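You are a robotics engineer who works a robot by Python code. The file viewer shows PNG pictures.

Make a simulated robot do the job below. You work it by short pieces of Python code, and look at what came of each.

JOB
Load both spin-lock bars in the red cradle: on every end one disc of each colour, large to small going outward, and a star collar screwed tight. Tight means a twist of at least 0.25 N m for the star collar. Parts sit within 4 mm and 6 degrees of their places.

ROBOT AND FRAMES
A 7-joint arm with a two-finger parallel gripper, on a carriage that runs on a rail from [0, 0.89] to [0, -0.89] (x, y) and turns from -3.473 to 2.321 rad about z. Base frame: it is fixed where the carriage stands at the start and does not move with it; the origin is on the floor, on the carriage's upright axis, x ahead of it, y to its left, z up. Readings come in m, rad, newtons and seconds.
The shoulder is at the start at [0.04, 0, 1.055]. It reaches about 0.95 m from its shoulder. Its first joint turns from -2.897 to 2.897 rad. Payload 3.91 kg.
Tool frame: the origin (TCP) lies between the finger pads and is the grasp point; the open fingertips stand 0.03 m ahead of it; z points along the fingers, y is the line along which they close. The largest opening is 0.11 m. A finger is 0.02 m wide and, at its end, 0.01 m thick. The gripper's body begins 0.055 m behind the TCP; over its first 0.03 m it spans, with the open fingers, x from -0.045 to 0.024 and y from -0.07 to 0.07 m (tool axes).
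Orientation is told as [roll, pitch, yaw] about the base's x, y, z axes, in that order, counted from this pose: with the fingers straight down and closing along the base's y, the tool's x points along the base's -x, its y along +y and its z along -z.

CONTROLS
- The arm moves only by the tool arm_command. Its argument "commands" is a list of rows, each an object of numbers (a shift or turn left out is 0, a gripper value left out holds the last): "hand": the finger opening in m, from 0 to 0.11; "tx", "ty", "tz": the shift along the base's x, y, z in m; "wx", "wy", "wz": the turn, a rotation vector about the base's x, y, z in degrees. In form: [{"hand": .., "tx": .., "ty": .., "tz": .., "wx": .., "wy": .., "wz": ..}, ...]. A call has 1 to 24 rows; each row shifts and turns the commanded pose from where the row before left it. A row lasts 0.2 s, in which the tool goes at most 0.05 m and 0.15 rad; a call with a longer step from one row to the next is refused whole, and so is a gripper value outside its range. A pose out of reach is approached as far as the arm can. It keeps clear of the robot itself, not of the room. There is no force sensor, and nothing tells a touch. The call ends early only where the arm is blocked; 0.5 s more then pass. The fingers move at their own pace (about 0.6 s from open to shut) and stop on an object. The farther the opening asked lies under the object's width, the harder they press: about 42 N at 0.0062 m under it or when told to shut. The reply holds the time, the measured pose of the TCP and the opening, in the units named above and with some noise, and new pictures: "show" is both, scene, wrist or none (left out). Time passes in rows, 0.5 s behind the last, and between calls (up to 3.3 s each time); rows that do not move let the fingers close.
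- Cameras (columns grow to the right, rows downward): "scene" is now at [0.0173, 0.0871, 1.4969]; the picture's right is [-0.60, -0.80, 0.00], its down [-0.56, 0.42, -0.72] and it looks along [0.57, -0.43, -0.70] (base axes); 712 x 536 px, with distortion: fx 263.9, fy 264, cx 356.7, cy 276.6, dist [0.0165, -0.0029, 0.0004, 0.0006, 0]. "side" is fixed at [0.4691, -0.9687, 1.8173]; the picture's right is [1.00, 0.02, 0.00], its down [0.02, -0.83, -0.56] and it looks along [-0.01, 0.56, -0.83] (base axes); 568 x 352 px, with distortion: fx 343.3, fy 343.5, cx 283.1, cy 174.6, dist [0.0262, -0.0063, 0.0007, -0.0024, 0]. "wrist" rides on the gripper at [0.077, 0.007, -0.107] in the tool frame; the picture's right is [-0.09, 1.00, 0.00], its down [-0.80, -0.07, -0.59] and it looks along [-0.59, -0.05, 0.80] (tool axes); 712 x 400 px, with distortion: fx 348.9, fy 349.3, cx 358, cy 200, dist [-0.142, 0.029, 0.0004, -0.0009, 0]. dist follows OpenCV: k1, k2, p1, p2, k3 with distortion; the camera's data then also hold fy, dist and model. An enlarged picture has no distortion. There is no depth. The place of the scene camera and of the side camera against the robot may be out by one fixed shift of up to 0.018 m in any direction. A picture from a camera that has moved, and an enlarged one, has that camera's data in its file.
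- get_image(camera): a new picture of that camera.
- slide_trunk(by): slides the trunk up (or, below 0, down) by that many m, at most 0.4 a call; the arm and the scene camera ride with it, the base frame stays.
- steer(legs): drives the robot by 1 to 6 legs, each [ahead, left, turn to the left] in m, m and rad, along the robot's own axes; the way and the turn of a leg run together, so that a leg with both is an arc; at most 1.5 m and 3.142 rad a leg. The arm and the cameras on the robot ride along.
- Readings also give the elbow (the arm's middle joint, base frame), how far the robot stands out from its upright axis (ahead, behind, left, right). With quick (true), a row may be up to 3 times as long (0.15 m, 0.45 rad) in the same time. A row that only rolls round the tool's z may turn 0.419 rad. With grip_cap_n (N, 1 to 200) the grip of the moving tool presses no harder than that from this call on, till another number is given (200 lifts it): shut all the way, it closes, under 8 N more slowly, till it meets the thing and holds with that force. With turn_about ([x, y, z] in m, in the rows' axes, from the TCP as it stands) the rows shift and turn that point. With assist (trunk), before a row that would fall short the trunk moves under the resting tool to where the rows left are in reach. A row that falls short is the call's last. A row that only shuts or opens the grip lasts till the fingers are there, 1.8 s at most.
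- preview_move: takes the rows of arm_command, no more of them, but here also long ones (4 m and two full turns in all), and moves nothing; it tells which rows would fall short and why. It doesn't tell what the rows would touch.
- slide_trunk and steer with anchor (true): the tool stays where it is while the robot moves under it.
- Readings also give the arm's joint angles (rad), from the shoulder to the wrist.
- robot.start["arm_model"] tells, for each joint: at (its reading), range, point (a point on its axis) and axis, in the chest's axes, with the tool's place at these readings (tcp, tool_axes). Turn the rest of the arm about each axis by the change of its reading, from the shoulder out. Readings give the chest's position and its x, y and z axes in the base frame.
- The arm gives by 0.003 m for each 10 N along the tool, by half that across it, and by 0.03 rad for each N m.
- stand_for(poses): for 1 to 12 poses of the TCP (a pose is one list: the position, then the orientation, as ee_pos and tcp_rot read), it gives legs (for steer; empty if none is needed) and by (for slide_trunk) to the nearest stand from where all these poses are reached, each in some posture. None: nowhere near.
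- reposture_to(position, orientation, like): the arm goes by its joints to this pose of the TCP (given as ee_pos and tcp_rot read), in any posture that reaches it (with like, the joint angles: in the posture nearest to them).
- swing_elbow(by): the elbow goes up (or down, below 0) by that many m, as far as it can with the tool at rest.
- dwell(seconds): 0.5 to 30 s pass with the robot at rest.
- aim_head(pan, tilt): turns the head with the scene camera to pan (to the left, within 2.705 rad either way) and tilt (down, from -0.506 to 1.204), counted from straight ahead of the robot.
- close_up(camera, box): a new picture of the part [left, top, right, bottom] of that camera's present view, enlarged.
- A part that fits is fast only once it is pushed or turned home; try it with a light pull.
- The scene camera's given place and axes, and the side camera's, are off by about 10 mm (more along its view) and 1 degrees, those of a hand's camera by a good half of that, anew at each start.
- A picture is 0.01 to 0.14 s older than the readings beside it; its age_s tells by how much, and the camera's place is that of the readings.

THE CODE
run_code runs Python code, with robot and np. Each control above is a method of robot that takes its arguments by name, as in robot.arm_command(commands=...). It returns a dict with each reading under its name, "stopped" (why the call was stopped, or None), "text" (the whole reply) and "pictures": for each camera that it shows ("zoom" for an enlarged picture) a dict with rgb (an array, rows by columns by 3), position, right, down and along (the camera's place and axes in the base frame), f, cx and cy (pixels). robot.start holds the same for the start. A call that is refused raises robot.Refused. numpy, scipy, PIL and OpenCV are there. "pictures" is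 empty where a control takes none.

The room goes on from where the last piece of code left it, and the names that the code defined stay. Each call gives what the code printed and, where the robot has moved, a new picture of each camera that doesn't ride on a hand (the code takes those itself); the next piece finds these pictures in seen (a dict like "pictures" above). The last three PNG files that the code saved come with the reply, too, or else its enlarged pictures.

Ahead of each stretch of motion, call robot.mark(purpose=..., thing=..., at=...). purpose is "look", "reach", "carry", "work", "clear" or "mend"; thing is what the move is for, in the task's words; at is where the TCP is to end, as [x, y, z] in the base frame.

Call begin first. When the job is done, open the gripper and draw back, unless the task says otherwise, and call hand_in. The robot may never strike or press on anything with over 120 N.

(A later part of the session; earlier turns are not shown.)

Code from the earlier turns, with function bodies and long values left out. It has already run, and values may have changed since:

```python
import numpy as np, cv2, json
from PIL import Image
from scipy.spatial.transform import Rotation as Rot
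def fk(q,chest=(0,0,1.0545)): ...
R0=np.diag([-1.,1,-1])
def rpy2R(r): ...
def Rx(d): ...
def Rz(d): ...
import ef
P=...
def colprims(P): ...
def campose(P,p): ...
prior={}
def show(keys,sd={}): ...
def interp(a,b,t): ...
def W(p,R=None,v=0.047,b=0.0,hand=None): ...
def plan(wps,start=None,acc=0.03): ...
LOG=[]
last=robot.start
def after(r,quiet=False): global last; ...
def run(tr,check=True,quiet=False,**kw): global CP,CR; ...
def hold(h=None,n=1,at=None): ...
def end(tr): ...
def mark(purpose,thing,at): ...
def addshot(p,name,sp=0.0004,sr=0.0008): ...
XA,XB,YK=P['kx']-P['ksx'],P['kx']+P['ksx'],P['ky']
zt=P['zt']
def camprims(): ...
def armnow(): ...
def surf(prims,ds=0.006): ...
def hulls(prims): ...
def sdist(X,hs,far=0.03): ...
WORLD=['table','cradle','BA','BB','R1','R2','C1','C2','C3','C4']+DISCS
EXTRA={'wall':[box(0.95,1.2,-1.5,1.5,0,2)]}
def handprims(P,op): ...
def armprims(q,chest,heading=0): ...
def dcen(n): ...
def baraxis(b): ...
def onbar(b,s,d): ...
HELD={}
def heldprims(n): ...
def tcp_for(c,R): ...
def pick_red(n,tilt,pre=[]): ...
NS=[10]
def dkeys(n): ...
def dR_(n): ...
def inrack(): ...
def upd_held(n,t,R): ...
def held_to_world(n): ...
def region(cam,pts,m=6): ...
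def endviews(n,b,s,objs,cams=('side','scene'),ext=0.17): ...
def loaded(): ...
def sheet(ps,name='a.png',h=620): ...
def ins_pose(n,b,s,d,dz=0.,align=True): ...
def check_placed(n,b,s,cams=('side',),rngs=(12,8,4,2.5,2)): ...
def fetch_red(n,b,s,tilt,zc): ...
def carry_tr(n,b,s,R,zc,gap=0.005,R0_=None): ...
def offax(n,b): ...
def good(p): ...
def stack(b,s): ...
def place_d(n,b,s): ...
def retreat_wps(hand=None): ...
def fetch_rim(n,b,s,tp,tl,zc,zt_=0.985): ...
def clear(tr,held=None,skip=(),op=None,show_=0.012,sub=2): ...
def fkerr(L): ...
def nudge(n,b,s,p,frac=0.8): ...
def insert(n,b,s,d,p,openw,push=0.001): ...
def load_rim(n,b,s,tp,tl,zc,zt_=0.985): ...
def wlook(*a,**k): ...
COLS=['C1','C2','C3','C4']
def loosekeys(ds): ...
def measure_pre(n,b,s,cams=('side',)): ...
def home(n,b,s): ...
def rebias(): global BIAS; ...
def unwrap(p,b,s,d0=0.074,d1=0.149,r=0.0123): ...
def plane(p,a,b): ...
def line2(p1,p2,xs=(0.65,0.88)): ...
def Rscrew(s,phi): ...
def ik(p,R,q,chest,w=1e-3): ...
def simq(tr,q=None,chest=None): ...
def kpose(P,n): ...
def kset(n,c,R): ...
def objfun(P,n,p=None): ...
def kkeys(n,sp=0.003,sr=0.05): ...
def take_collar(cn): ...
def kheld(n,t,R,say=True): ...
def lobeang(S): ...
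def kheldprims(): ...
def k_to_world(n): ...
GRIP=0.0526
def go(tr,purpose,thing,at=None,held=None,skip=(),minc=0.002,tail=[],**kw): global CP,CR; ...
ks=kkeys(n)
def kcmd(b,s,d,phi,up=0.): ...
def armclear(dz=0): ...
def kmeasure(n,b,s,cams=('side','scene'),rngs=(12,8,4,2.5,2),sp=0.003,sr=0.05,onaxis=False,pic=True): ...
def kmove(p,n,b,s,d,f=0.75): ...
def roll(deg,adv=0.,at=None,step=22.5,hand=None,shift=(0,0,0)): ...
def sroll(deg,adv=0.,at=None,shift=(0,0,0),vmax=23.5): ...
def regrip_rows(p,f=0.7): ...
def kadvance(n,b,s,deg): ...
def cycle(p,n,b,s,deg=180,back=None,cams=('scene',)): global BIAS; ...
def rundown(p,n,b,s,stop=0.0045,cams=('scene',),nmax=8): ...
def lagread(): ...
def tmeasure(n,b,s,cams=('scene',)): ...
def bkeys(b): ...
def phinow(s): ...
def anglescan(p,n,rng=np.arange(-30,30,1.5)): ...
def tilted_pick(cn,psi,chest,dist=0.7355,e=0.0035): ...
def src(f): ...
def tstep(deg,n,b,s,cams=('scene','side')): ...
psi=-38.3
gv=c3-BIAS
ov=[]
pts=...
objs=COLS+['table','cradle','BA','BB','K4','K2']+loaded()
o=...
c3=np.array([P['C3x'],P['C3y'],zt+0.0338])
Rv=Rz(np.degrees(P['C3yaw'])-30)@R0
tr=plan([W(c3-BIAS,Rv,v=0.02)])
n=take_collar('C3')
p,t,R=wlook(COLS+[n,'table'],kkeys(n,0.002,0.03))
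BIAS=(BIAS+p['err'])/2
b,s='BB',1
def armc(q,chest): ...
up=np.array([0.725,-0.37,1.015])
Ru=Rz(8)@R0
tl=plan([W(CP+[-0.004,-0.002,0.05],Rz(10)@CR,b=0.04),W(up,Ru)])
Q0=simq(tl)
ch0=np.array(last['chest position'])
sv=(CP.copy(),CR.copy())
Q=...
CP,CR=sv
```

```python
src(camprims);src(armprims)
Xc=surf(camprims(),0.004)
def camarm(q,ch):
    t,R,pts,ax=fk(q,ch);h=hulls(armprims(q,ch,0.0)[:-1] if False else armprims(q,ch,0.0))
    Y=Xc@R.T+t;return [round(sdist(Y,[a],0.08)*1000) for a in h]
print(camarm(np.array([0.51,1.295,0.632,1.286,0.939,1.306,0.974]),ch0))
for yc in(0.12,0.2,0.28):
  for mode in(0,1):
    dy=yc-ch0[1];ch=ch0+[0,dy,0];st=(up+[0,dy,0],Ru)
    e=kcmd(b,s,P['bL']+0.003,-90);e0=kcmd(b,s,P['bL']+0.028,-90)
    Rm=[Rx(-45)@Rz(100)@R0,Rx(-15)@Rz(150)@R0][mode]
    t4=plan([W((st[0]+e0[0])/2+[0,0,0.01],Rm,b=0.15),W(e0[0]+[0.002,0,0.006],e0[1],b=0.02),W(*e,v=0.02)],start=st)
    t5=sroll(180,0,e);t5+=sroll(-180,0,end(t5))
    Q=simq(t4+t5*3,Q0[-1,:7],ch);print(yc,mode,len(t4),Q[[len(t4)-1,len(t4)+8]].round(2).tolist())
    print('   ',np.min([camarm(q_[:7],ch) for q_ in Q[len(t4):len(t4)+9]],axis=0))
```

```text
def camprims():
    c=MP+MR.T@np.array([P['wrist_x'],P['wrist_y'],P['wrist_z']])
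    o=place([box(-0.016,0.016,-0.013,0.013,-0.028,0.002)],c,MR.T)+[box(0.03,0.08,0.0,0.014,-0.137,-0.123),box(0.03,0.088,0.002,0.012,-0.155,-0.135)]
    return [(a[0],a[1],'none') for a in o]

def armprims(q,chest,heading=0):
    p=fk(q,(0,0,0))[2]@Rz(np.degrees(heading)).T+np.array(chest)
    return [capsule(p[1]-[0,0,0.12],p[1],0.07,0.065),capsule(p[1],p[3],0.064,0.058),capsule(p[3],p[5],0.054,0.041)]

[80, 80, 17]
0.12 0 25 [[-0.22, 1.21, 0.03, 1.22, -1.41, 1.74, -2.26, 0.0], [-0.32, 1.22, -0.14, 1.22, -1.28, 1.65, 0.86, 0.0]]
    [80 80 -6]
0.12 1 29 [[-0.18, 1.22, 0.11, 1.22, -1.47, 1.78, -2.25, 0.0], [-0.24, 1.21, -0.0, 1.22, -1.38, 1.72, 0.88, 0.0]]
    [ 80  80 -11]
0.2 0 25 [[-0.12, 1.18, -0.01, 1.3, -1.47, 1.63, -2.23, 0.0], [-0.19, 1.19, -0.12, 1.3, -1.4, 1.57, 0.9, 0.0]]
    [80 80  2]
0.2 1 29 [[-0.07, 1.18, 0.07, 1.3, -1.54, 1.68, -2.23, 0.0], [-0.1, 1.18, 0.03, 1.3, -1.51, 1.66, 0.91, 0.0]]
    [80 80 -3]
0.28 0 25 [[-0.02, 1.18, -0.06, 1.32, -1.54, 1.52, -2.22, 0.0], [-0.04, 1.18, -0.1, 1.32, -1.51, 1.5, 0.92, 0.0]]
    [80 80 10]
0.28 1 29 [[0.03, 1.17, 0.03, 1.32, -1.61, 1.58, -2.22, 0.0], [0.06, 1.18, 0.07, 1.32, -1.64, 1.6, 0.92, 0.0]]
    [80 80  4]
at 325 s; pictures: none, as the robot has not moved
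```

```python
def ev(t4,q,ch,e,tag):
    t5=sroll(180,0,e);t5+=sroll(-180,0,end(t5))
    Q=simq(t4+t5*3,q,ch);print(tag,len(t4),Q[[len(t4)-1,len(t4)+8],:7].round(2).tolist(),'maxJ6 %.2f'%Q[:len(t4),5].max(),'cam',np.min([camarm(q_[:7],ch)[2] for q_ in Q[len(t4):len(t4)+9]]),'cam on way',np.min([camarm(q_[:7],ch)[2] for q_ in Q[:len(t4):2]]))
    return Q
for yc in(0.14,0.22):
  for upx,upz,ru in((0.725,1.015,8),(0.65,1.03,8),(0.65,1.03,-38)):
    up=np.array([upx,-0.37,upz]);Ru=Rz(ru)@R0
    tl=plan([W(CP+[-0.004,-0.002,0.05],interp((CP,CR),(CP,Ru),0.25)[1],b=0.04),W(up,Ru)]);Q0=simq(tl)
    for mode in(0,2):
        dy=yc-ch0[1];ch=ch0+[0,dy,0];st=(up+[0,dy,0],Ru)
        e=kcmd(b,s,P['bL']+0.003,-90);e0=kcmd(b,s,P['bL']+0.028,-90)
        Rm=[Rx(-45)@Rz(100)@R0,None,Rx(-80)@Rz(45)@R0][mode]
        t4=plan([W((st[0]+e0[0])/2+[0,0,0.01],Rm,b=0.15),W(e0[0]+[0.002,0,0.006],e0[1],b=0.02),W(*e,v=0.02)],start=st)
        ev(t4,Q0[-1,:7],ch,e,(yc,upx,ru,mode))
```

```text
(0.14, 0.725, 8, 0) 25 [[-0.2, 1.2, 0.02, 1.25, -1.43, 1.71, -2.25], [-0.29, 1.21, -0.13, 1.25, -1.31, 1.63, 0.87]] maxJ6 1.76 cam -4 cam on way 2
(0.14, 0.725, 8, 2) 29 [[-0.24, 1.2, -0.06, 1.25, -1.37, 1.67, -2.26], [-0.37, 1.22, -0.27, 1.25, -1.2, 1.55, 0.85]] maxJ6 1.72 cam 2 cam on way -4
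(0.14, 0.65, 8, 0) 25 [[-0.15, 1.21, 0.11, 1.25, -1.49, 1.76, -2.24], [-0.2, 1.2, 0.02, 1.25, -1.43, 1.71, 0.89]] maxJ6 1.80 cam -10 cam on way 8
(0.14, 0.65, 8, 2) 29 [[-0.2, 1.2, 0.02, 1.25, -1.42, 1.71, -2.25], [-0.29, 1.21, -0.14, 1.25, -1.3, 1.62, 0.87]] maxJ6 1.76 cam -3 cam on way -4
(0.14, 0.65, -38, 0) 30 [[-0.14, 1.21, 0.12, 1.25, -1.5, 1.77, -2.24], [-0.19, 1.2, 0.04, 1.25, -1.44, 1.73, 0.89]] maxJ6 1.81 cam -11 cam on way -6
(0.14, 0.65, -38, 2) 32 [[-0.2, 1.2, 0.02, 1.25, -1.43, 1.72, -2.25], [-0.29, 1.21, -0.13, 1.25, -1.31, 1.63, 0.87]] maxJ6 1.77 cam -4 cam on way -13
(0.22, 0.725, 8, 0) 25 [[-0.1, 1.18, -0.02, 1.31, -1.49, 1.61, -2.23], [-0.15, 1.18, -0.11, 1.31, -1.42, 1.55, 0.91]] maxJ6 1.65 cam 4 cam on way 3
(0.22, 0.725, 8, 2) 29 [[-0.15, 1.18, -0.12, 1.31, -1.42, 1.55, -2.23], [-0.25, 1.2, -0.28, 1.31, -1.3, 1.46, 0.89]] maxJ6 1.62 cam 10 cam on way -1
(0.22, 0.65, 8, 0) 25 [[-0.05, 1.18, 0.06, 1.31, -1.55, 1.65, -2.22], [-0.06, 1.18, 0.04, 1.31, -1.54, 1.64, 0.92]] maxJ6 1.70 cam -1 cam on way 9
(0.22, 0.65, 8, 2) 29 [[-0.11, 1.18, -0.04, 1.31, -1.48, 1.59, -2.23], [-0.17, 1.18, -0.15, 1.31, -1.4, 1.53, 0.9]] maxJ6 1.66 cam 6 cam on way 2
(0.22, 0.65, -38, 0) 30 [[-0.04, 1.18, 0.07, 1.31, -1.56, 1.66, -2.22], [-0.05, 1.18, 0.06, 1.31, -1.55, 1.66, 0.92]] maxJ6 1.71 cam -2 cam on way -5
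(0.22, 0.65, -38, 2) 32 [[-0.11, 1.18, -0.04, 1.31, -1.48, 1.6, -2.23], [-0.17, 1.18, -0.14, 1.31, -1.41, 1.54, 0.91]] maxJ6 1.68 cam 5 cam on way -8
at 325 s; pictures: none, as the robot has not moved
```

```python
def jac(q,ch):
    t,R,pts,ax=fk(q,ch);return np.vstack([np.cross(ax,t-pts).T,ax.T])
def swivel(q,p_,R_,ch,q3):
    q=np.array(q)
    for _ in range(200):
        if abs(q[2]-q3)<0.004:break
        nv=np.linalg.svd(jac(q,ch))[2][-1];nv=nv*np.sign(nv[2])*np.sign(q3-q[2])
        q,_e=ik(p_,R_,q+nv*min(0.03,abs(q3-q[2])),ch)
    return q
up=np.array([0.725,-0.37,1.015]);Ru=Rz(8)@R0
tl=plan([W(CP+[-0.004,-0.002,0.05],Rz(10)@CR,b=0.04),W(up,Ru)]);Q0=simq(tl)
yc=0.10;dy=yc-ch0[1];ch=ch0+[0,dy,0];st=(up+[0,dy,0],Ru)
e=kcmd(b,s,P['bL']+0.003,-90);e0=kcmd(b,s,P['bL']+0.028,-90)
e1=(e0[0]+[0.004,0.005,0.075],e0[1])
t4=plan([W((st[0]+e1[0])/2,Rx(-45)@Rz(100)@R0,b=0.15),W(*e1)],start=st)
qa=simq(t4,Q0[-1,:7],ch)[-1,:7]
for q3 in(-0.6,-0.8,-1.0):
    ql=swivel(qa,*e1,ch,q3)
    t6=plan([W(e0[0]+[0,0,0.006],e0[1],b=0.025),W(*e,v=0.02)],start=e1)
    Q=ev(t6,ql,ch,e,q3);print('  like',ql.round(2))
    for i in(len(t6)-1,len(t6)+8):print('  elbow',fk(Q[i,:7],ch)[2][3].round(3),armc(Q[i,:7],ch))
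    jl=[fk(Q0[-1,:7]+(ql-Q0[-1,:7])*u,ch)[:2]+(None,) for u in np.linspace(0,1,21)]
    off=st[0]-jl[0][0];print('  ',np.array([j[0] for j in jl[::4]]).round(3).tolist())
    CP,CR=st;clear(jl,kheldprims(),skip=[n],show_=0.04);CP,CR=sv
    print('  cam',min(camarm(Q0[-1,:7]+(ql-Q0[-1,:7])*u,ch)[2] for u in np.linspace(0,1,11)))
```

```text
-0.6 4 [[-0.59, 1.31, -0.58, 1.2, -0.9, 1.45, -2.41], [-0.81, 1.57, -1.14, 1.2, -0.31, 1.24, 0.42]] maxJ6 1.51 cam 13 cam on way 18
  like [-0.63  1.2  -0.6   1.2  -0.91  1.51 -2.52]
  elbow [0.364 0.29  1.122] {'tray': 12}
  elbow [0.327 0.351 1.039] {'tray': 11}
   [[0.725, 0.122, 1.015], [0.702, 0.115, 0.955], [0.681, 0.102, 0.923], [0.667, 0.089, 0.918], [0.66, 0.085, 0.938], [0.658, 0.096, 0.979]]
rows 21 clear: held-BB 19.5@13, hand-BB 27.2@13, hand-tray 30.0@10
  cam 10
-0.8 4 [[-0.68, 1.38, -0.77, 1.2, -0.72, 1.36, -2.5], [-0.86, 1.73, -1.39, 1.2, -0.0, 1.22, 0.24]] maxJ6 1.42 cam 14 cam on way 18
  like [-0.72  1.27 -0.8   1.2  -0.74  1.42 -2.6 ]
  elbow [0.351 0.316 1.1  ] {'tray': 12}
  elbow [0.312 0.359 0.989] {'tray': 12}
   [[0.725, 0.122, 1.015], [0.703, 0.117, 0.944], [0.681, 0.102, 0.904], [0.666, 0.087, 0.899], [0.66, 0.082, 0.925], [0.658, 0.096, 0.979]]
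rows 21 clear: held-BB 14.5@15, hand-BB 18.6@14, hand-tray 30.0@7
  cam 10
-1.0 4 [[-0.75, 1.47, -0.96, 1.2, -0.51, 1.29, -2.6], [-0.87, 1.87, -1.6, 1.19, 0.27, 1.24, 0.08]] maxJ6 1.35 cam 15 cam on way 18
  like [-0.8   1.36 -1.    1.2  -0.54  1.35 -2.7 ]
  elbow [0.338 0.337 1.071] {'tray': 12}
  elbow [0.303 0.353 0.944] {'tray': 12}
   [[0.725, 0.122, 1.015], [0.702, 0.116, 0.93], [0.678, 0.099, 0.883], [0.663, 0.081, 0.877], [0.658, 0.075, 0.911], [0.658, 0.096, 0.979]]
rows 21 clear: held-BB 6.8@15, hand-BB 9.6@15, held-table 12.1@10, hand-table 15.6@11, hand-tray 30.0@5, hand-wood 30.0@9
  cam 11
at 325 s; pictures: none, as the robot has not moved
```

```python
l0=(CP+[-0.004,-0.002,0.06],Rz(12)@CR)
tl=plan([W(*l0)]);ql0=simq(tl)[-1,:7]
up=np.array([0.725,-0.37,1.015]);Ru=Rz(165)@R0
tq=plan([W((l0[0]+up)/2,Rz(70)@R0,b=0.05),W(up,Ru)],start=l0);qa=simq(tq,ql0)[-1,:7];print(qa.round(2))
st=(up+[0,dy,0],Ru)
for q3 in(-0.1,-0.3,-0.5):
    ql=swivel(qa,up,Ru,ch0,q3)
    jl=[fk(ql0+(ql-ql0)*u,ch0)[:2]+(None,) for u in np.linspace(0,1,21)]
    print(q3,ql.round(2),np.array([j[0] for j in jl[::4]]).round(3).tolist())
    CP,CR=l0;clear(jl,kheldprims(),skip=[n],show_=0.03);CP,CR=sv
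    print('  cam',min(camarm(ql0+(ql-ql0)*u,ch0)[2] for u in np.linspace(0,1,11)))
    t4=plan([W(e0[0]+[0.004,0,0.012],e0[1],b=0.025),W(*e,v=0.02)],start=st)
    CP,CR=st;clear(t4,kheldprims(),skip=[n],show_=0.03);CP,CR=sv
    Q=ev(t4,ql,ch,e,q3)
    for i in(len(t4)-1,len(t4)+8,len(Q)-10):print('  elbow',fk(Q[i,:7],ch)[2][3].round(3),armc(Q[i,:7],ch))
```

```text
[ 0.25  1.01  0.73  0.85 -0.61  1.45 -2.6 ]
-0.1 [-0.07  0.92 -0.1   0.85  0.08  1.37 -2.88] [[0.773, -0.347, 0.914], [0.766, -0.346, 0.934], [0.757, -0.348, 0.954], [0.748, -0.353, 0.974], [0.737, -0.36, 0.995], [0.725, -0.37, 1.015]]
rows 21 clear: 
  cam 10
rows 13 clear: held-BB 5.5@12, hand-tray 12.4@12, hand-BB 19.4@12, held-D21g 28.2@12, hand-table 29.8@12
-0.1 13 [[-0.64, 1.35, -0.68, 1.2, -0.8, 1.4, -2.46], [-0.84, 1.66, -1.28, 1.2, -0.14, 1.22, 0.33]] maxJ6 1.43 cam 14 cam on way 18
  elbow [0.357 0.305 1.11 ] {'tray': 12}
  elbow [0.318 0.358 1.011] {'tray': 12}
  elbow [0.32  0.357 1.018] {'tray': 12}
-0.3 [-0.15  0.94 -0.3   0.85  0.24  1.38 -2.95] [[0.773, -0.347, 0.914], [0.764, -0.343, 0.931], [0.755, -0.344, 0.95], [0.746, -0.349, 0.97], [0.736, -0.358, 0.991], [0.725, -0.37, 1.015]]
rows 21 clear: 
  cam 10
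rows 13 clear: held-BB 5.5@12, hand-tray 12.4@12, hand-BB 19.4@12, held-D21g 28.2@12, hand-table 29.8@12
-0.3 13 [[-0.72, 1.43, -0.87, 1.2, -0.62, 1.32, -2.55], [-0.87, 1.8, -1.5, 1.2, 0.14, 1.22, 0.16]] maxJ6 1.37 cam 15 cam on way 18
  elbow [0.345 0.328 1.086] {'tray': 12}
  elbow [0.307 0.358 0.965] {'tray': 12}
  elbow [0.307 0.358 0.969] {'tray': 12}
-0.5 [-0.23  0.96 -0.5   0.85  0.41  1.4  -3.02] [[0.773, -0.347, 0.914], [0.762, -0.34, 0.927], [0.752, -0.341, 0.943], [0.743, -0.346, 0.962], [0.734, -0.356, 0.986], [0.725, -0.37, 1.015]]
rows 21 clear: 
  cam 9
rows 13 clear: held-BB 5.5@12, hand-tray 12.4@12, hand-BB 19.4@12, held-D21g 28.2@12, hand-table 29.8@12
-0.5 13 [[-0.78, 1.52, -1.05, 1.2, -0.42, 1.27, -2.66], [-0.87, 1.93, -1.7, 1.19, 0.38, 1.26, 0.02]] maxJ6 1.39 cam 14 cam on way 18
  elbow [0.332 0.345 1.056] {'tray': 11}
  elbow [0.3   0.348 0.926] {'tray': 11}
  elbow [0.3   0.348 0.926] {'tray': 11}
at 325 s; pictures: none, as the robot has not moved
```

```python
def R2rpy(R):
    a=Rot.from_matrix(R@R0.T).as_euler('xyz');assert np.allclose(rpy2R(a),R,atol=1e-6);return [float(v) for v in a]
ql=swivel(qa,up,Ru,ch0,0.03);print(ql.round(2),R2rpy(Ru))
go(tl,'carry','star collar',at=e[0]+BIAS,held=kheldprims(),skip=[n])
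r=robot.reposture_to(position=[float(v) for v in up],orientation=R2rpy(Ru),like=[float(v) for v in ql])
CP,CR=up.copy(),Ru.copy();after(r);print(r['text'][:300])
```

```text
[-0.02  0.92  0.03  0.85 -0.03  1.37 -2.84] [0.0, 0.0, 2.8797932657906435]
rows 3 clear: held-table 7.2@0
t 326.0 cmd [ 0.7727 -0.3467  0.9136] err mm [-4.3  0.7 -0.6] mrad [-2.2 -2.2 -2.1] open 0.0573 q [-0.    1.23  0.21  0.54 -0.21  1.38  0.59] 
t 330.3 cmd [ 0.725 -0.37   1.015] err mm [ 0.6 -0.8  0.8] mrad [ 4.4  0.9 -0.8] open 0.0573 q [-0.01  0.92  0.03  0.85 -0.02  1.37 -2.84] 
t: 330.3
ee_pos: [0.7256, -0.3708, 1.0158]
tcp_rot: [-0.004, -0.002, 2.879]
opening: 0.0573
joint angles: [-0.012, 0.92, 0.03, 0.853, -0.021, 1.37, -2.838]
elbow: [0.3655, -0.3877, 1.2566]
trunk travel left (down, up): [-0.5, 0.09]
robot x, y, heading: [0.0008, -0.3906, 0.003]
stands out: [0.825, 0.
at 330 s; pictures: scene, side
```

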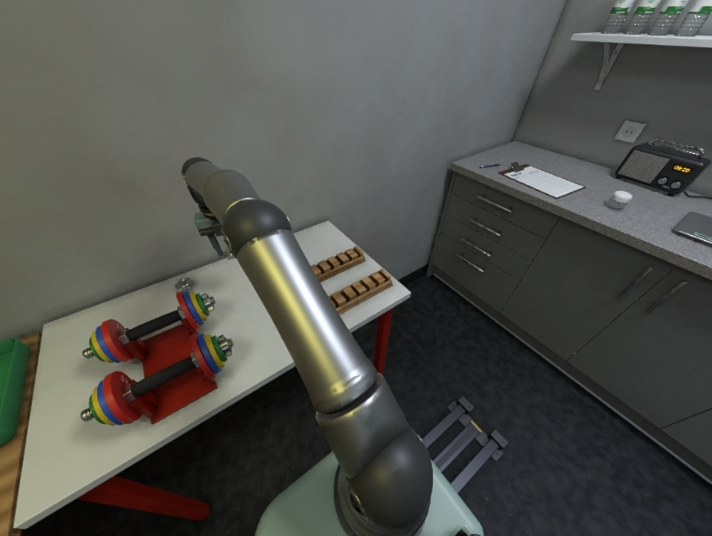

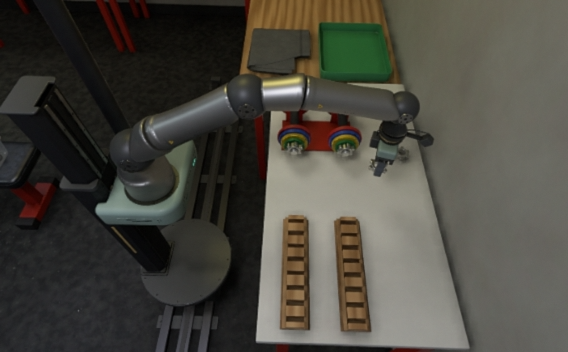

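```python
clear([(CP+[0,dy*u,0],CR,None) for u in np.linspace(0.05,1,20)],kheldprims(),skip=[n],show_=0.05)
c_0=np.array(last['chest position']);h_0=last['chest axes'][0][1];ep0=np.array(last['ee_pos'])
mark('carry','star collar',e[0]+BIAS)
r=robot.steer(legs=[[0,float(dy),0]]);print(r['text'][:900])
c_1=np.array(r['chest position']);h_1=r['chest axes'][0][1];Rd=Rz(np.degrees(h_1-h_0))
CP=c_1+Rd@(CP-c_0);CR=Rd@CR;after(r)
```

```text
rows 20 clear: hand-D24b 30.0@2, hand-D25r 30.0@2, held-D24b 30.0@3, held-D25r 30.0@4, hand-D22r 30.0@9, hand-D20b 30.0@10, held-D22r 30.0@10, held-D20b 30.0@11
t: 333.4
ee_pos: [0.7259, 0.1194, 1.0154]
tcp_rot: [-0.004, -0.002, 2.88]
opening: 0.0573
joint angles: [-0.012, 0.918, 0.03, 0.855, -0.021, 1.368, -2.836]
elbow: [0.3625, 0.1029, 1.256]
trunk travel left (down, up): [-0.5, 0.09]
robot x, y, heading: [0.0016, 0.0939, 0.01]
stands out: [0.825, 0.209, 1.005, 1.197]
chest position: [-0.0004, 0.0967, 1.055]
chest axes: [[1.0, 0.0077, -0.0001], [-0.0077, 1.0, 0.0], [0.0001, 0.0, 1.0]]
head pan, tilt: [-0.639, 0.773]
t 333.4 cmd [0.7247 0.121  1.0146] err mm [ 1.2 -1.6  0.8] mrad [ 4.4  0.9 -3. ] open 0.0573 q [-0.01  0.92  0.03  0.86 -0.02  1.37 -2.84]
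at 333 s; pictures: scene, side
```

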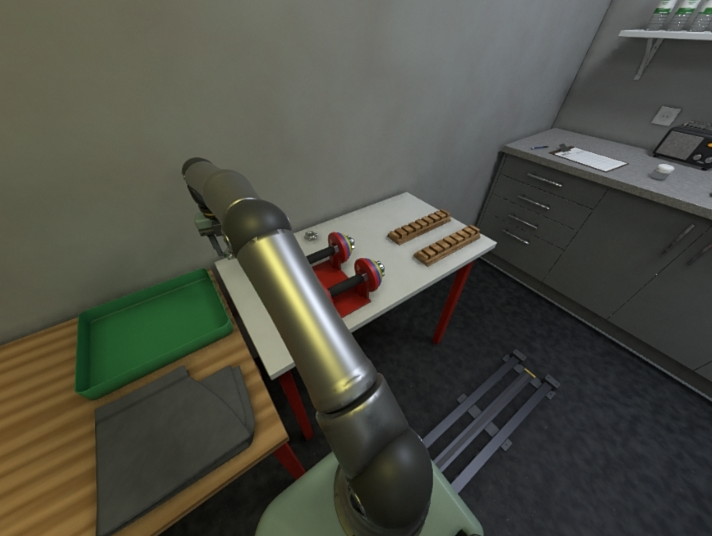

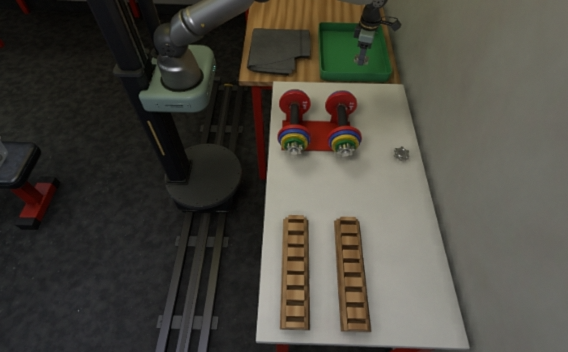

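```python
objs=['table','cradle','R1','R2','BA','BB','K4','K2','C1']+loaded()
pts=[[0.42,-0.05,0.85],[0.9,-0.1,0.82],[0.45,-0.8,0.82],[0.75,-0.8,0.85],[0.42,0.15,0.82],[0.65,-0.2,0.97]]
o=region('scene',pts,2);o.update(objs=objs,occ=['hand','arm'],name='scene',tcp=(CP.copy(),CR.copy()),op=last['opening'],arm=armnow())
NS[0]+=1;kk=addshot(o,'sC%d'%NS[0],0.004,0.006)
pts=[onbar(b_,s_,0.15)+[x_,0,z_] for b_ in('BA','BB') for s_ in(-1,1) for x_ in(-0.06,0.06) for z_ in(-0.06,0.06)]
o2=region('side',pts,2);o2.update(objs=objs,occ=['hand','arm'],name='side',tcp=(CP.copy(),CR.copy()),op=last['opening'],arm=armnow())
nb=[d for d in loaded() if P[d+'y']<YK]
ef.fit(P,[o],campose,objfun,kk,rngs=(16,10,6,4,2.5,2),prior=prior,step=6,verbose=True)
P['BAr']=0.0
ks=bkeys('BA')+bkeys('BB')+kkeys('K2',0.001,0.02)+kkeys('K4',0.001,0.02)+loosekeys(nb)
ef.fit(P,[o,o2],campose,objfun,kk+ks,rngs=(6,4,2.5,2),prior=prior,step=5,verbose=True)
print([round(P[k],4) for k in kk]);kc9=kk
show(['BAx','BAy','BAyaw','BAr','BBx','BBy','BByaw','BBr'])
for k_,b_ in(('K2','BA'),('K4','BB')):print(k_,kpose(P,k_)[0]-onbar(b_,-1,0.1212),[round(P[b_+'y']-P[d+'y'],4) for d in stack(b_,-1)])
sheet([o,o2],h=600)
```

```text
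Traceback (most recent call last):
  File "code115", line 3, in <module>
    o=region('scene',pts,2);o.update(objs=objs,occ=['hand','arm'],name='scene',tcp=(CP.copy(),CR.copy()),op=last['opening'],arm=armnow())
  File "code40", line 31, in region
    p=robot.get_image(camera=cam)['pictures'][cam];p['cam']=cam;uv=ef.pj(p,*campose(P,p),np.array(pts));W_,H_,_=SZ[cam]
                                                                            ~~~~~~~^^^^^
  File "code11", line 59, in campose
    c=p['cam'];R=Rm(p);U,_,Vt=np.linalg.svd(R);R=U@Vt
                 ~~^^^
TypeError: 'numpy.ndarray' object is not callable
at 333 s; pictures: none, as the robot has not moved
```

```python
def Rm(p):return np.array([p['right'],p['down'],p['along']],float)
import types,dis
mine=set('a b_ e e0 e1 t1 t2 t3 t4 t5 t6 hc hR Rt Rv gv mid ta tb up Ru tl ch ch0 ev jl off old ov pts objs ec tgt tt c3 psi st sv dy qa ql jac swivel o o2 r src Xc gc cC SC sd_ lat dv q mode l0 tq Rd heldp sx sy Q Q0 c S t R i cam yc upx upz ru q3 f kk nb ks armc camarm ep0 c_0 c_1 h_0 h_1 ql0 R2rpy'.split())
def gl(co):
    s={i.argval for i in dis.get_instructions(co) if i.opname=='LOAD_GLOBAL'}
    for c_ in co.co_consts:
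        if isinstance(c_,types.CodeType):s|=gl(c_)
    return s
G=globals()
for k_,f_ in list(G.items()):
    if isinstance(f_,types.FunctionType) and f_.__globals__ is G:
        x=gl(f_.__code__)&mine
        if x:print(k_,x)
print([k_ for k_ in dir(ef) if not k_.startswith('_')])
```

```text
loadef {'src'}
camarm {'Xc'}
ev {'camarm'}
swivel {'jac'}
['Kd', 'Rec', 'Rot', 'box', 'cv2', 'feat', 'fit', 'lathe', 'least_squares', 'map_coordinates', 'np', 'occluded', 'overlay', 'pj', 'place', 'prism', 'rv', 'samples', 'search', 'topo']
at 333 s; pictures: none, as the robot has not moved
```

```python
objs=['table','cradle','R1','R2','BA','BB','K4','K2','C1']+loaded()
pts=[[0.42,-0.05,0.85],[0.9,-0.1,0.82],[0.45,-0.8,0.82],[0.75,-0.8,0.85],[0.42,0.15,0.82],[0.65,-0.2,0.97]]
o=region('scene',pts,2);o.update(objs=objs,occ=['hand','arm'],name='scene',tcp=(CP.copy(),CR.copy()),op=last['opening'],arm=armnow())
NS[0]+=1;kk=addshot(o,'sC%d'%NS[0],0.004,0.006)
pts=[onbar(b_,s_,0.15)+[x_,0,z_] for b_ in('BA','BB') for s_ in(-1,1) for x_ in(-0.06,0.06) for z_ in(-0.06,0.06)]
o2=region('side',pts,2);o2.update(objs=objs,occ=['hand','arm'],name='side',tcp=(CP.copy(),CR.copy()),op=last['opening'],arm=armnow())
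nb=[d for d in loaded() if P[d+'y']<YK]
ef.fit(P,[o],campose,objfun,kk,rngs=(16,10,6,4,2.5,2),prior=prior,step=6,verbose=True)
P['BAr']=0.0
ks=bkeys('BA')+bkeys('BB')+kkeys('K2',0.001,0.02)+kkeys('K4',0.001,0.02)+loosekeys(nb)
ef.fit(P,[o,o2],campose,objfun,kk+ks,rngs=(6,4,2.5,2),prior=prior,step=5,verbose=True)
print([round(P[k],4) for k in kk]);kc9=kk
show(['BAx','BAy','BAyaw','BAr','BBx','BBy','BByaw','BBr'])
for k_,b_ in(('K2','BA'),('K4','BB')):print(k_,kpose(P,k_)[0]-onbar(b_,-1,0.1212),[round(P[b_+'y']-P[d+'y'],4) for d in stack(b_,-1)])
sheet([o,o2],h=600)
```

```text
sC166 n 2102 med|r| 0.45; 
sC166 n 2534 med|r| 0.34; side n 2804 med|r| 0.26; 
[np.float64(0.0002), np.float64(-0.0002), np.float64(-0.0001), np.float64(-0.0003), np.float64(0.0002), np.float64(0.0002)]
BAx 0.4795, BAy -0.1203, BAyaw -0.0007, BAr -0.0189, BBx 0.6494, BBy -0.1209, BByaw 0.0043, BBr 0.0214
K2 [-0.      0.0001  0.    ] [np.float64(0.0807), np.float64(0.0934), np.float64(0.1057), np.float64(0.1163)]
K4 [ 0.0002  0.0001 -0.    ] [np.float64(0.0809), np.float64(0.0936), np.float64(0.1057), np.float64(0.1163)]
at 333 s; pictures: a.png
```

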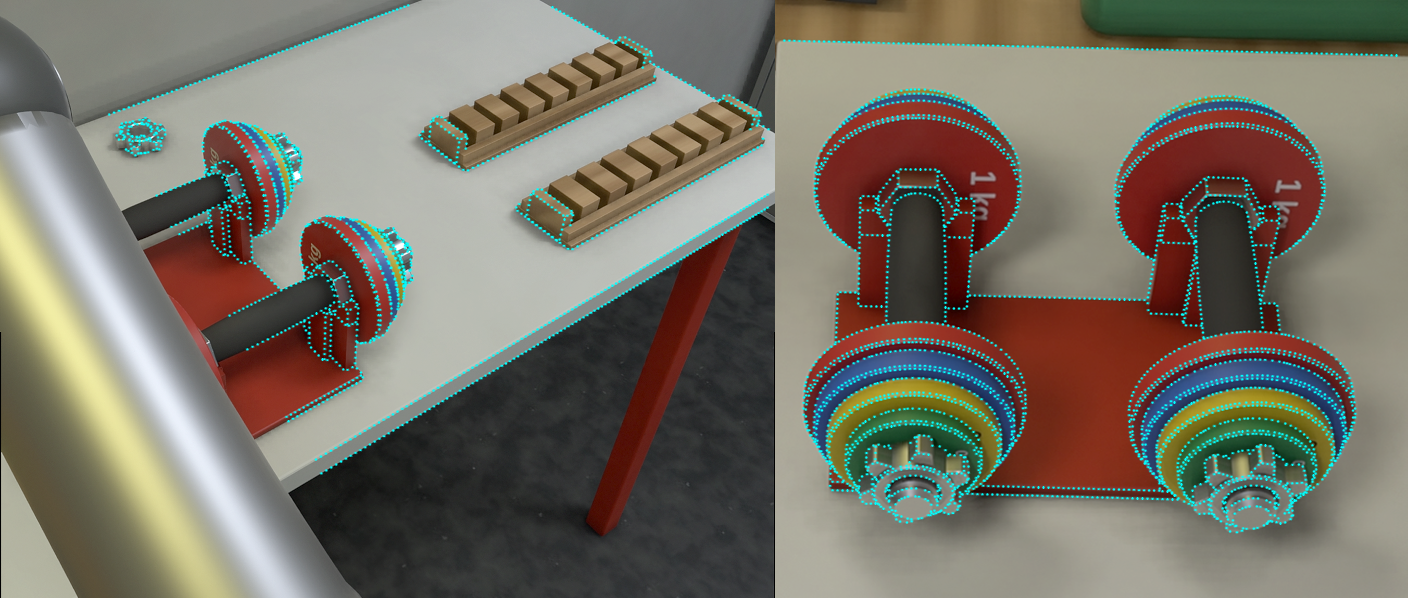

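```python
BIAS=np.array([-0.001,-0.002,-0.0005]);k_to_world(n)
p,t,R=wlook(objs+[n],kkeys(n,0.003,0.03),sp=0.004,sr=0.008)
kheld(n,t,R);sheet([p],h=620);print(p['sd'] if not isinstance(p['sd'],dict) else {k:round(v*1000,2) for k,v in p['sd'].items()})
```

```text
W167 n 2404 med|r| 0.39; 
tool err mm [-0.6 -2.3  0.3] mrad [ 0.9 -3.6 -4.5]
collar in hand mm [-1.  -0.1 42. ] axis [0.006 0.003 1.   ] lobe angle 0.0
{'W167_x': np.float64(0.16), 'W167_y': np.float64(0.11), 'W167_z': np.float64(0.16), 'W167_a': np.float64(0.63), 'W167_b': np.float64(0.93), 'W167_c': np.float64(0.42), 'K3x': np.float64(0.33), 'K3y': np.float64(0.18), 'K3z': np.float64(0.42), 'K3a': np.float64(7.62), 'K3b': np.float64(7.03), 'K3c': np.float64(5.18)}
at 333 s; pictures: a.png
```

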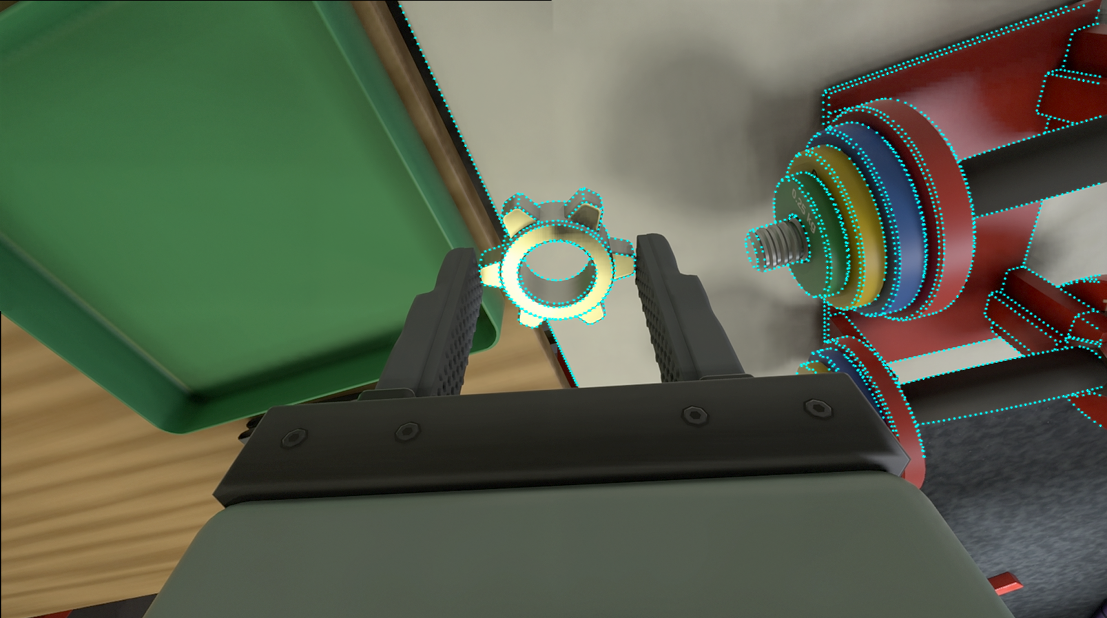

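```python
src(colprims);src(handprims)
print({k:round(v,4) for k,v in P.items() if k[0] in 'ckf' and len(k)<=4 and not k.startswith('cr')})
z1=robot.close_up(camera='wrist',box=[280,100,440,220])['pictures']['zoom']['rgb']
z2=robot.close_up(camera='side',box=[335,35,395,75])['pictures']['zoom']['rgb']
z3=robot.close_up(camera='scene',box=[185,215,265,275])['pictures']['zoom']['rgb']
Image.fromarray(z1).save('a.png');Image.fromarray(z2).save('b.png');Image.fromarray(z3).save('c.png')
```

```text
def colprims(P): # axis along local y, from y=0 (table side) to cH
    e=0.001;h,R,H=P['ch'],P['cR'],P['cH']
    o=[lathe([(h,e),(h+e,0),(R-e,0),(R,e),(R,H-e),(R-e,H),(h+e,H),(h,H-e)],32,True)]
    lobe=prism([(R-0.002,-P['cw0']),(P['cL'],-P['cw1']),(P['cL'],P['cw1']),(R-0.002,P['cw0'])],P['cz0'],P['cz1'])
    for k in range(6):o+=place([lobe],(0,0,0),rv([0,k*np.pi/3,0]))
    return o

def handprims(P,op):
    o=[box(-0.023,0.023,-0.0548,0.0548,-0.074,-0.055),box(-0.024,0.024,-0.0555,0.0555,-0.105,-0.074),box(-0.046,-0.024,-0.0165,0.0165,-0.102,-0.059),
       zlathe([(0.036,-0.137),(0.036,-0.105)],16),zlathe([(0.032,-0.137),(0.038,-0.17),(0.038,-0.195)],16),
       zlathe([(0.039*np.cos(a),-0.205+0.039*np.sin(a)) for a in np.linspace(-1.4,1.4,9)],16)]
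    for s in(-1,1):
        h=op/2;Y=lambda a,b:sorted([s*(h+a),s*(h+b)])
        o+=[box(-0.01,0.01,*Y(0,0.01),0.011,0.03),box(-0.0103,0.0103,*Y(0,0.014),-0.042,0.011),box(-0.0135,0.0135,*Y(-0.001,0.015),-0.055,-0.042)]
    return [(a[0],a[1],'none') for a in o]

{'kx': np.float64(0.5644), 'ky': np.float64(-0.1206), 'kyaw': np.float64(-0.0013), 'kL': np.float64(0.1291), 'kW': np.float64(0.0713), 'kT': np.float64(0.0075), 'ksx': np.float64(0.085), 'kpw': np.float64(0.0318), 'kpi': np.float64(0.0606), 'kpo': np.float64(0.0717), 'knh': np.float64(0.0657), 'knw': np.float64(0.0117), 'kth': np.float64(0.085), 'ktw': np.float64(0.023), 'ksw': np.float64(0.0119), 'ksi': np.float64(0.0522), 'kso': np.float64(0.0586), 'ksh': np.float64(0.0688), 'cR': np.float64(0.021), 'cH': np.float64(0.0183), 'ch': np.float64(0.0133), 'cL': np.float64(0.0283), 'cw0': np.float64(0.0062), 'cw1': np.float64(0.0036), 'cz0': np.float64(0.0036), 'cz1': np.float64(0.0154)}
at 333 s; pictures: a.png, b.png, c.png
```

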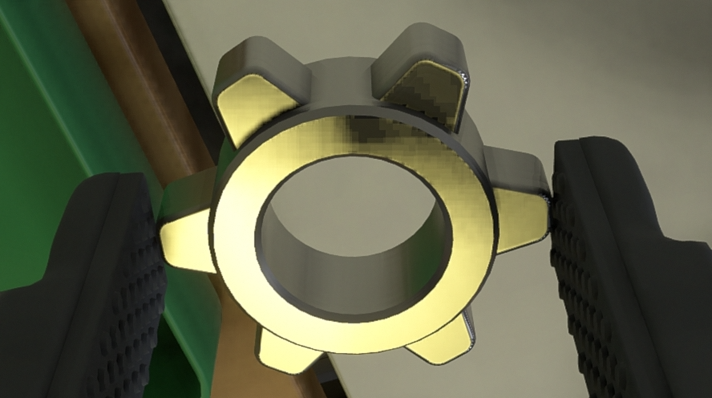

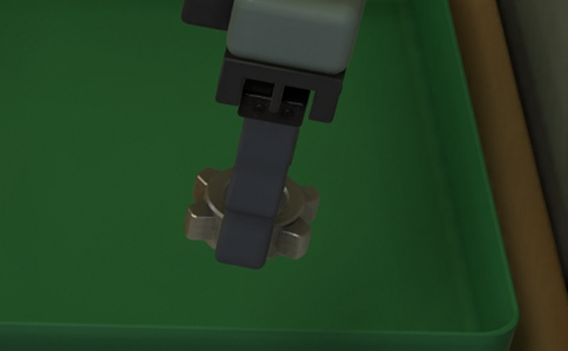

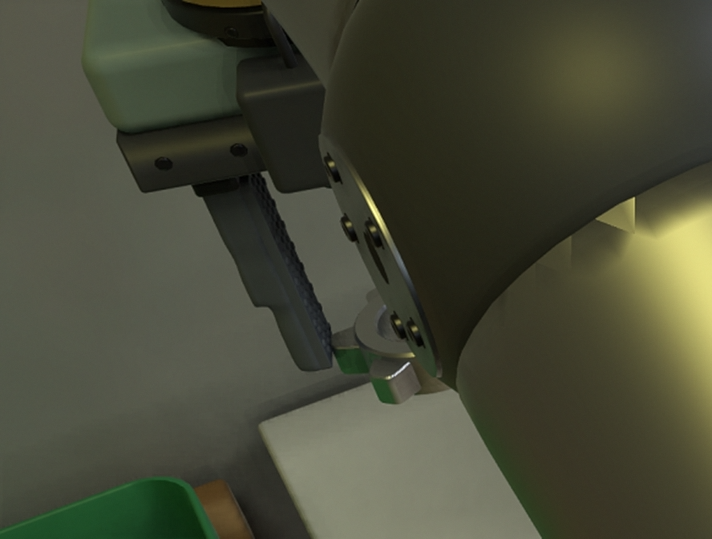

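```python
print(len(LOG));print([(round(l['t'],1),l['op']) for l in LOG[-6:]])
print(seen.keys(),last['pictures'].keys())
print(robot.start.keys())
print(last['text'][-900:])
```

```text
118
[(318.9, 0.0682), (323.3, 0.0682), (324.9, 0.0573), (326.0, 0.0573), (330.3, 0.0573), (333.4, 0.0573)]
dict_keys(['scene', 'side']) dict_keys(['scene'])
dict_keys(['stopped', 'text', 't', 'ee_pos', 'tcp_rot', 'opening', 'joint angles', 'elbow', 'trunk travel left (down, up)', 'robot x, y, heading', 'stands out', 'chest position', 'chest axes', 'head pan, tilt', 'pictures', 'arm_model'])
t: 333.4
ee_pos: [0.7259, 0.1194, 1.0154]
tcp_rot: [-0.004, -0.002, 2.88]
opening: 0.0573
joint angles: [-0.012, 0.918, 0.03, 0.855, -0.021, 1.368, -2.836]
elbow: [0.3625, 0.1029, 1.256]
trunk travel left (down, up): [-0.5, 0.09]
robot x, y, heading: [0.0016, 0.0939, 0.01]
stands out: [0.825, 0.209, 1.005, 1.197]
chest position: [-0.0004, 0.0967, 1.055]
chest axes: [[1.0, 0.0077, -0.0001], [-0.0077, 1.0, 0.0], [0.0001, 0.0, 1.0]]
head pan, tilt: [-0.639, 0.773]
at 333 s; pictures: none, as the robot has not moved
```

```python
print({k:round(v,3) for k,v in P.items() if k[0]=='t' and len(k)<=4})
BIAS=p['err'].copy()
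spot=np.array([0.715,0.105,zt+0.0012]);dn=spot-CR@HELD['c']-BIAS
tr=plan([W(dn+[0,0,0.012],CR,b=0.005),W(dn,CR,v=0.012)])
print(len(tr),[round(t_[0][2],4) for t_ in tr])
go(tr,'mend','star collar',held=kheldprims(),skip=[n],minc=0.0005)
k_to_world(n)
p,t,R=wlook(objs+[n],kkeys(n,0.003,0.05),sp=0.003,sr=0.008)
kheld(n,t,R);print(kpose(P,n)[0]);sheet([p],h=620)
```

```text
{'tx0': np.float64(0.389), 'tx1': np.float64(0.938), 'ty0': np.float64(-0.82), 'ty1': np.float64(0.178), 'tyaw': np.float64(-0.0)}
5 [np.float64(0.9933), np.float64(0.9505), np.float64(0.9058), np.float64(0.8727), np.float64(0.8611)]
rows 5 clear: held-table 1.1@4
t 335.5 cmd [0.7165 0.107  0.8611] err mm [-1.1 -3.4 -0.5] mrad [ 4.4  0.9 -4. ] open 0.0573 q [ 0.02  1.04  0.05  1.07 -0.04  1.04 -2.84] 
W168 n 1258 med|r| 0.30; 
tool err mm [-0.8 -2.8 -0.1] mrad [-3.8 -1.  -2.6]
collar in hand mm [-1.3 -0.2 42.5] axis [ 0.002 -0.001  1.   ] lobe angle 0.3
[0.7147 0.1046 0.8185]
at 335 s; pictures: scene, side, a.png
```

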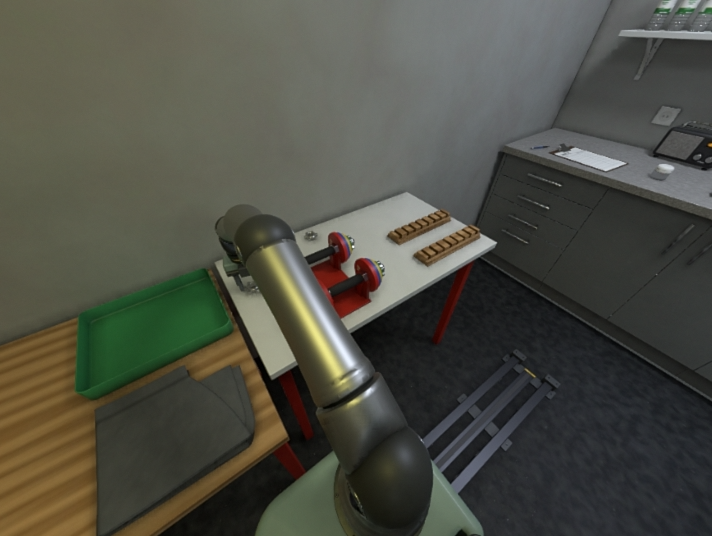

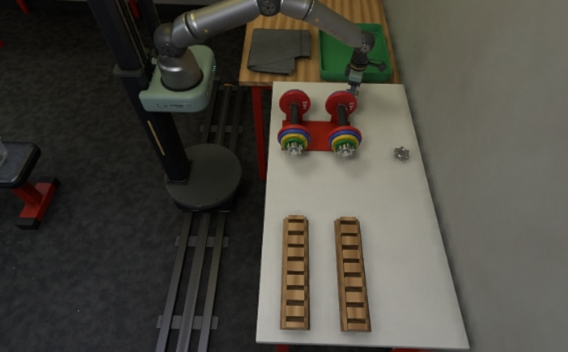

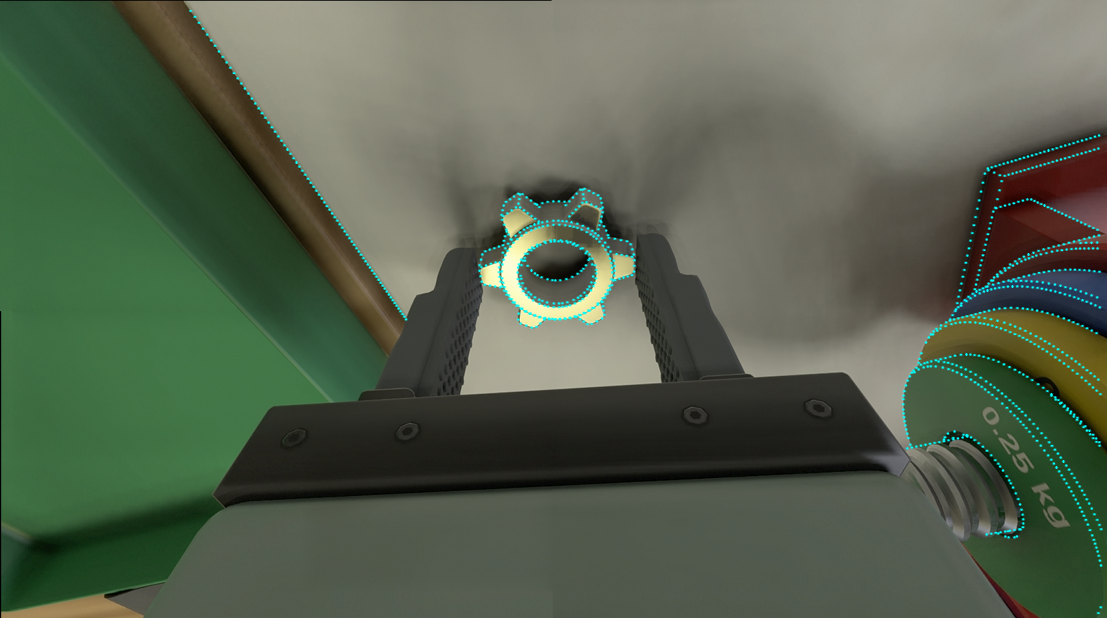

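```python
BIAS=(BIAS+p['err'])/2
c,S=kpose(P,n);kset(n,[c[0],c[1],zt],S)
a=(np.array([c[0],c[1],zt+0.0332])-p['err'],CR)
tr=hold(0.066,1)+[(a[0],a[1],None)]
mark('mend','star collar',a[0]);clear(tr);run(tr)
p,t,R=wlook(objs+[n],kkeys(n,0.002,0.03),sp=0.003,sr=0.008)
kheld(n,t,R);print(kpose(P,n)[0])
if abs(HELD['c'][2]-0.0333)<0.0013 and np.abs(HELD['c'][:2]).max()<0.0015:
    run(hold(GRIP,1));p,t,R=wlook(objs+[n],kkeys(n,0.002,0.03),sp=0.003,sr=0.008);kheld(n,t,R)
sheet([p],h=620)
```

```text
rows 2 clear: hand-table 3.4@1, hand-K3 4.5@1
t 336.4 cmd [0.7154 0.1074 0.8514] err mm [-0.  -2.6 -0.1] mrad [ 4.4  0.9 -3. ] open 0.0666 q [ 0.02  1.05  0.05  1.07 -0.05  1.02 -2.84] 
W169 n 1156 med|r| 0.40; 
tool err mm [-0.7 -2.7 -0.3] mrad [-0.2  2.2 -1.5]
collar in hand mm [-0.7  0.1 33.3] axis [0.006 0.002 1.   ] lobe angle 0.3
[0.714  0.1048 0.8178]
t 337.1 cmd [0.7154 0.1074 0.8514] err mm [-0.  -2.7 -0.3] mrad [ 4.4  0.9 -3. ] open 0.0576 q [ 0.02  1.05  0.05  1.07 -0.05  1.02 -2.84] 
W170 n 1161 med|r| 0.42; 
tool err mm [-1.5 -2.6 -0.9] mrad [ 2.4  6.3 -0.7]
collar in hand mm [-0.4 -0.1 32.9] axis [0.008 0.004 1.   ] lobe angle 0.0
at 337 s; pictures: scene, side, a.png
```

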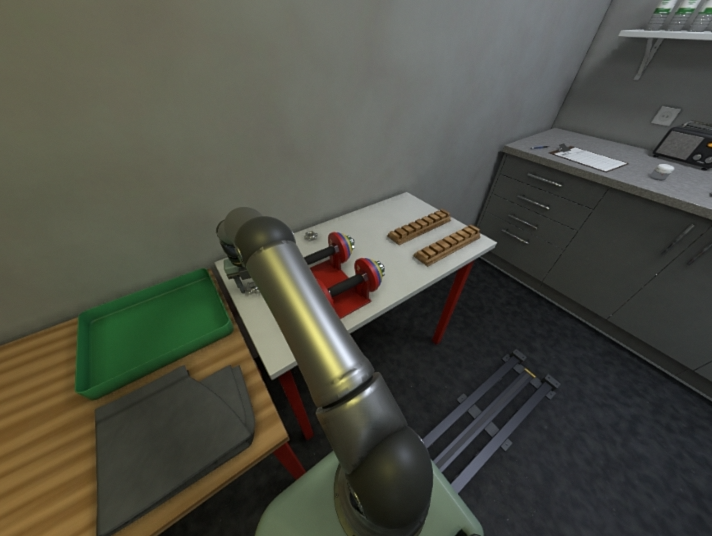

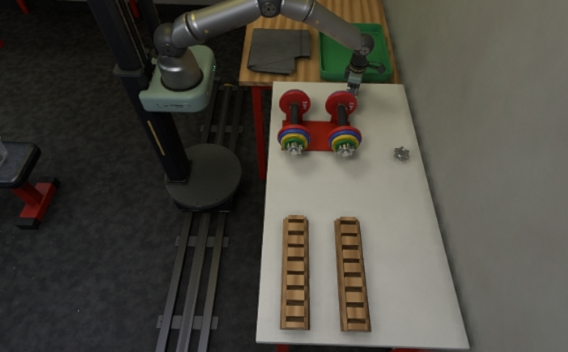

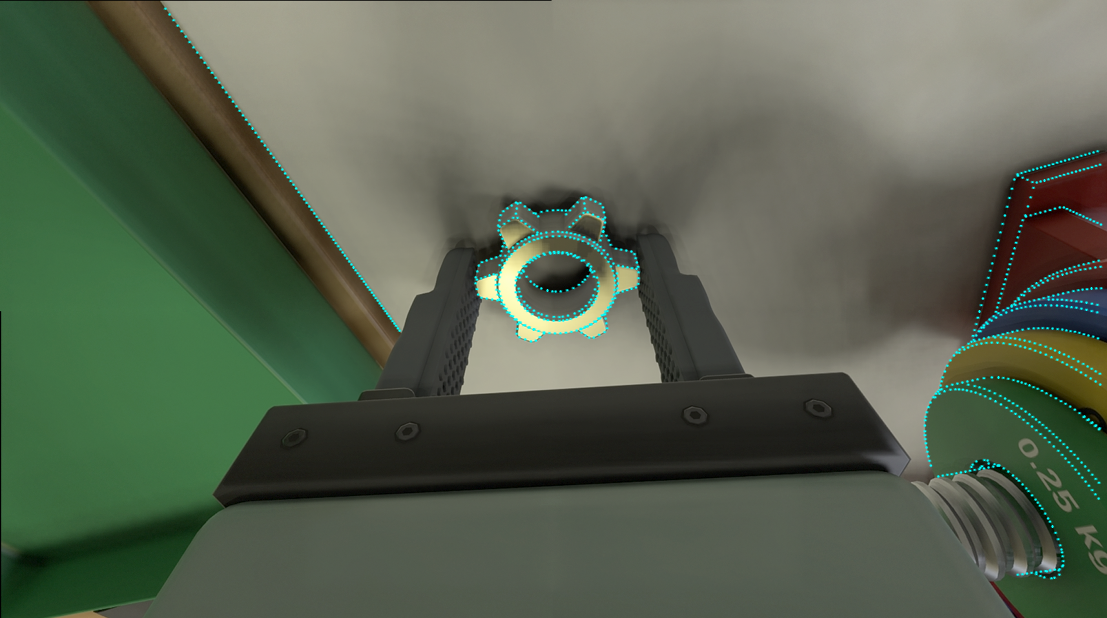

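```python
BIAS=(BIAS+p['err'])/2
print(np.round(EXTRA['tray'][0][0].min(0),3),np.round(EXTRA['tray'][0][0].max(0),3),len(EXTRA['tray']))
T_=EXTRA['tray'][0][0];lo,hi=T_.min(0),T_.max(0)
cor=np.array([[lo[0],lo[1],hi[2]],[hi[0],lo[1],hi[2]],[hi[0],hi[1],hi[2]],[lo[0],hi[1],hi[2]]])
ims=[]
for cam in('scene','side'):
    o=region(cam,cor,12);im=o['rgb'].copy()
    X=np.vstack([cor[i]+(cor[(i+1)%4]-cor[i])*np.linspace(0,1,40)[:,None] for i in range(4)])
    for u,v in ef.pj(o,*campose(P,o),X):cv2.circle(im,(int(round(u)),int(round(v))),2,(255,0,255),-1)
    Image.fromarray(im).save(cam+'_t.png')
e=kcmd(b,s,P['bL']+0.003,-90);e0=kcmd(b,s,P['bL']+0.026,-90)
t4=plan([W(CP+[-0.008,0,0.05],CR,b=0.04),W(e0[0]+[0.004,0,0.010],e0[1],b=0.02),W(*e,v=0.02)])
clear(t4,kheldprims(),skip=[n],show_=0.03);ch=np.array(last['chest position'])
Q=ev(t4,np.array(last['joint angles']),ch,e,'')
for i in(len(t4)-1,len(t4)+8,len(Q)-10):print('  elbow',fk(Q[i,:7],ch)[2][3].round(3),armc(Q[i,:7],ch))
```

```text
[0.585 0.203 0.8  ] [0.89  0.535 0.852] 1
rows 14 clear: held-BB 5.5@13, held-table 10.4@0, hand-tray 12.4@13, hand-table 13.4@0, hand-BB 17.9@13, held-D21g 28.2@13
 14 [[-0.6, 1.31, -0.59, 1.21, -0.89, 1.44, -2.41], [-0.83, 1.58, -1.16, 1.21, -0.29, 1.24, 0.41]] maxJ6 1.47 cam 13 cam on way 17
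  elbow [0.361 0.292 1.122] {'tray': 12}
  elbow [0.322 0.353 1.036] {'tray': 11}
  elbow [0.325 0.351 1.043] {'tray': 11}
at 337 s; pictures: scene_t.png, side_t.png
```

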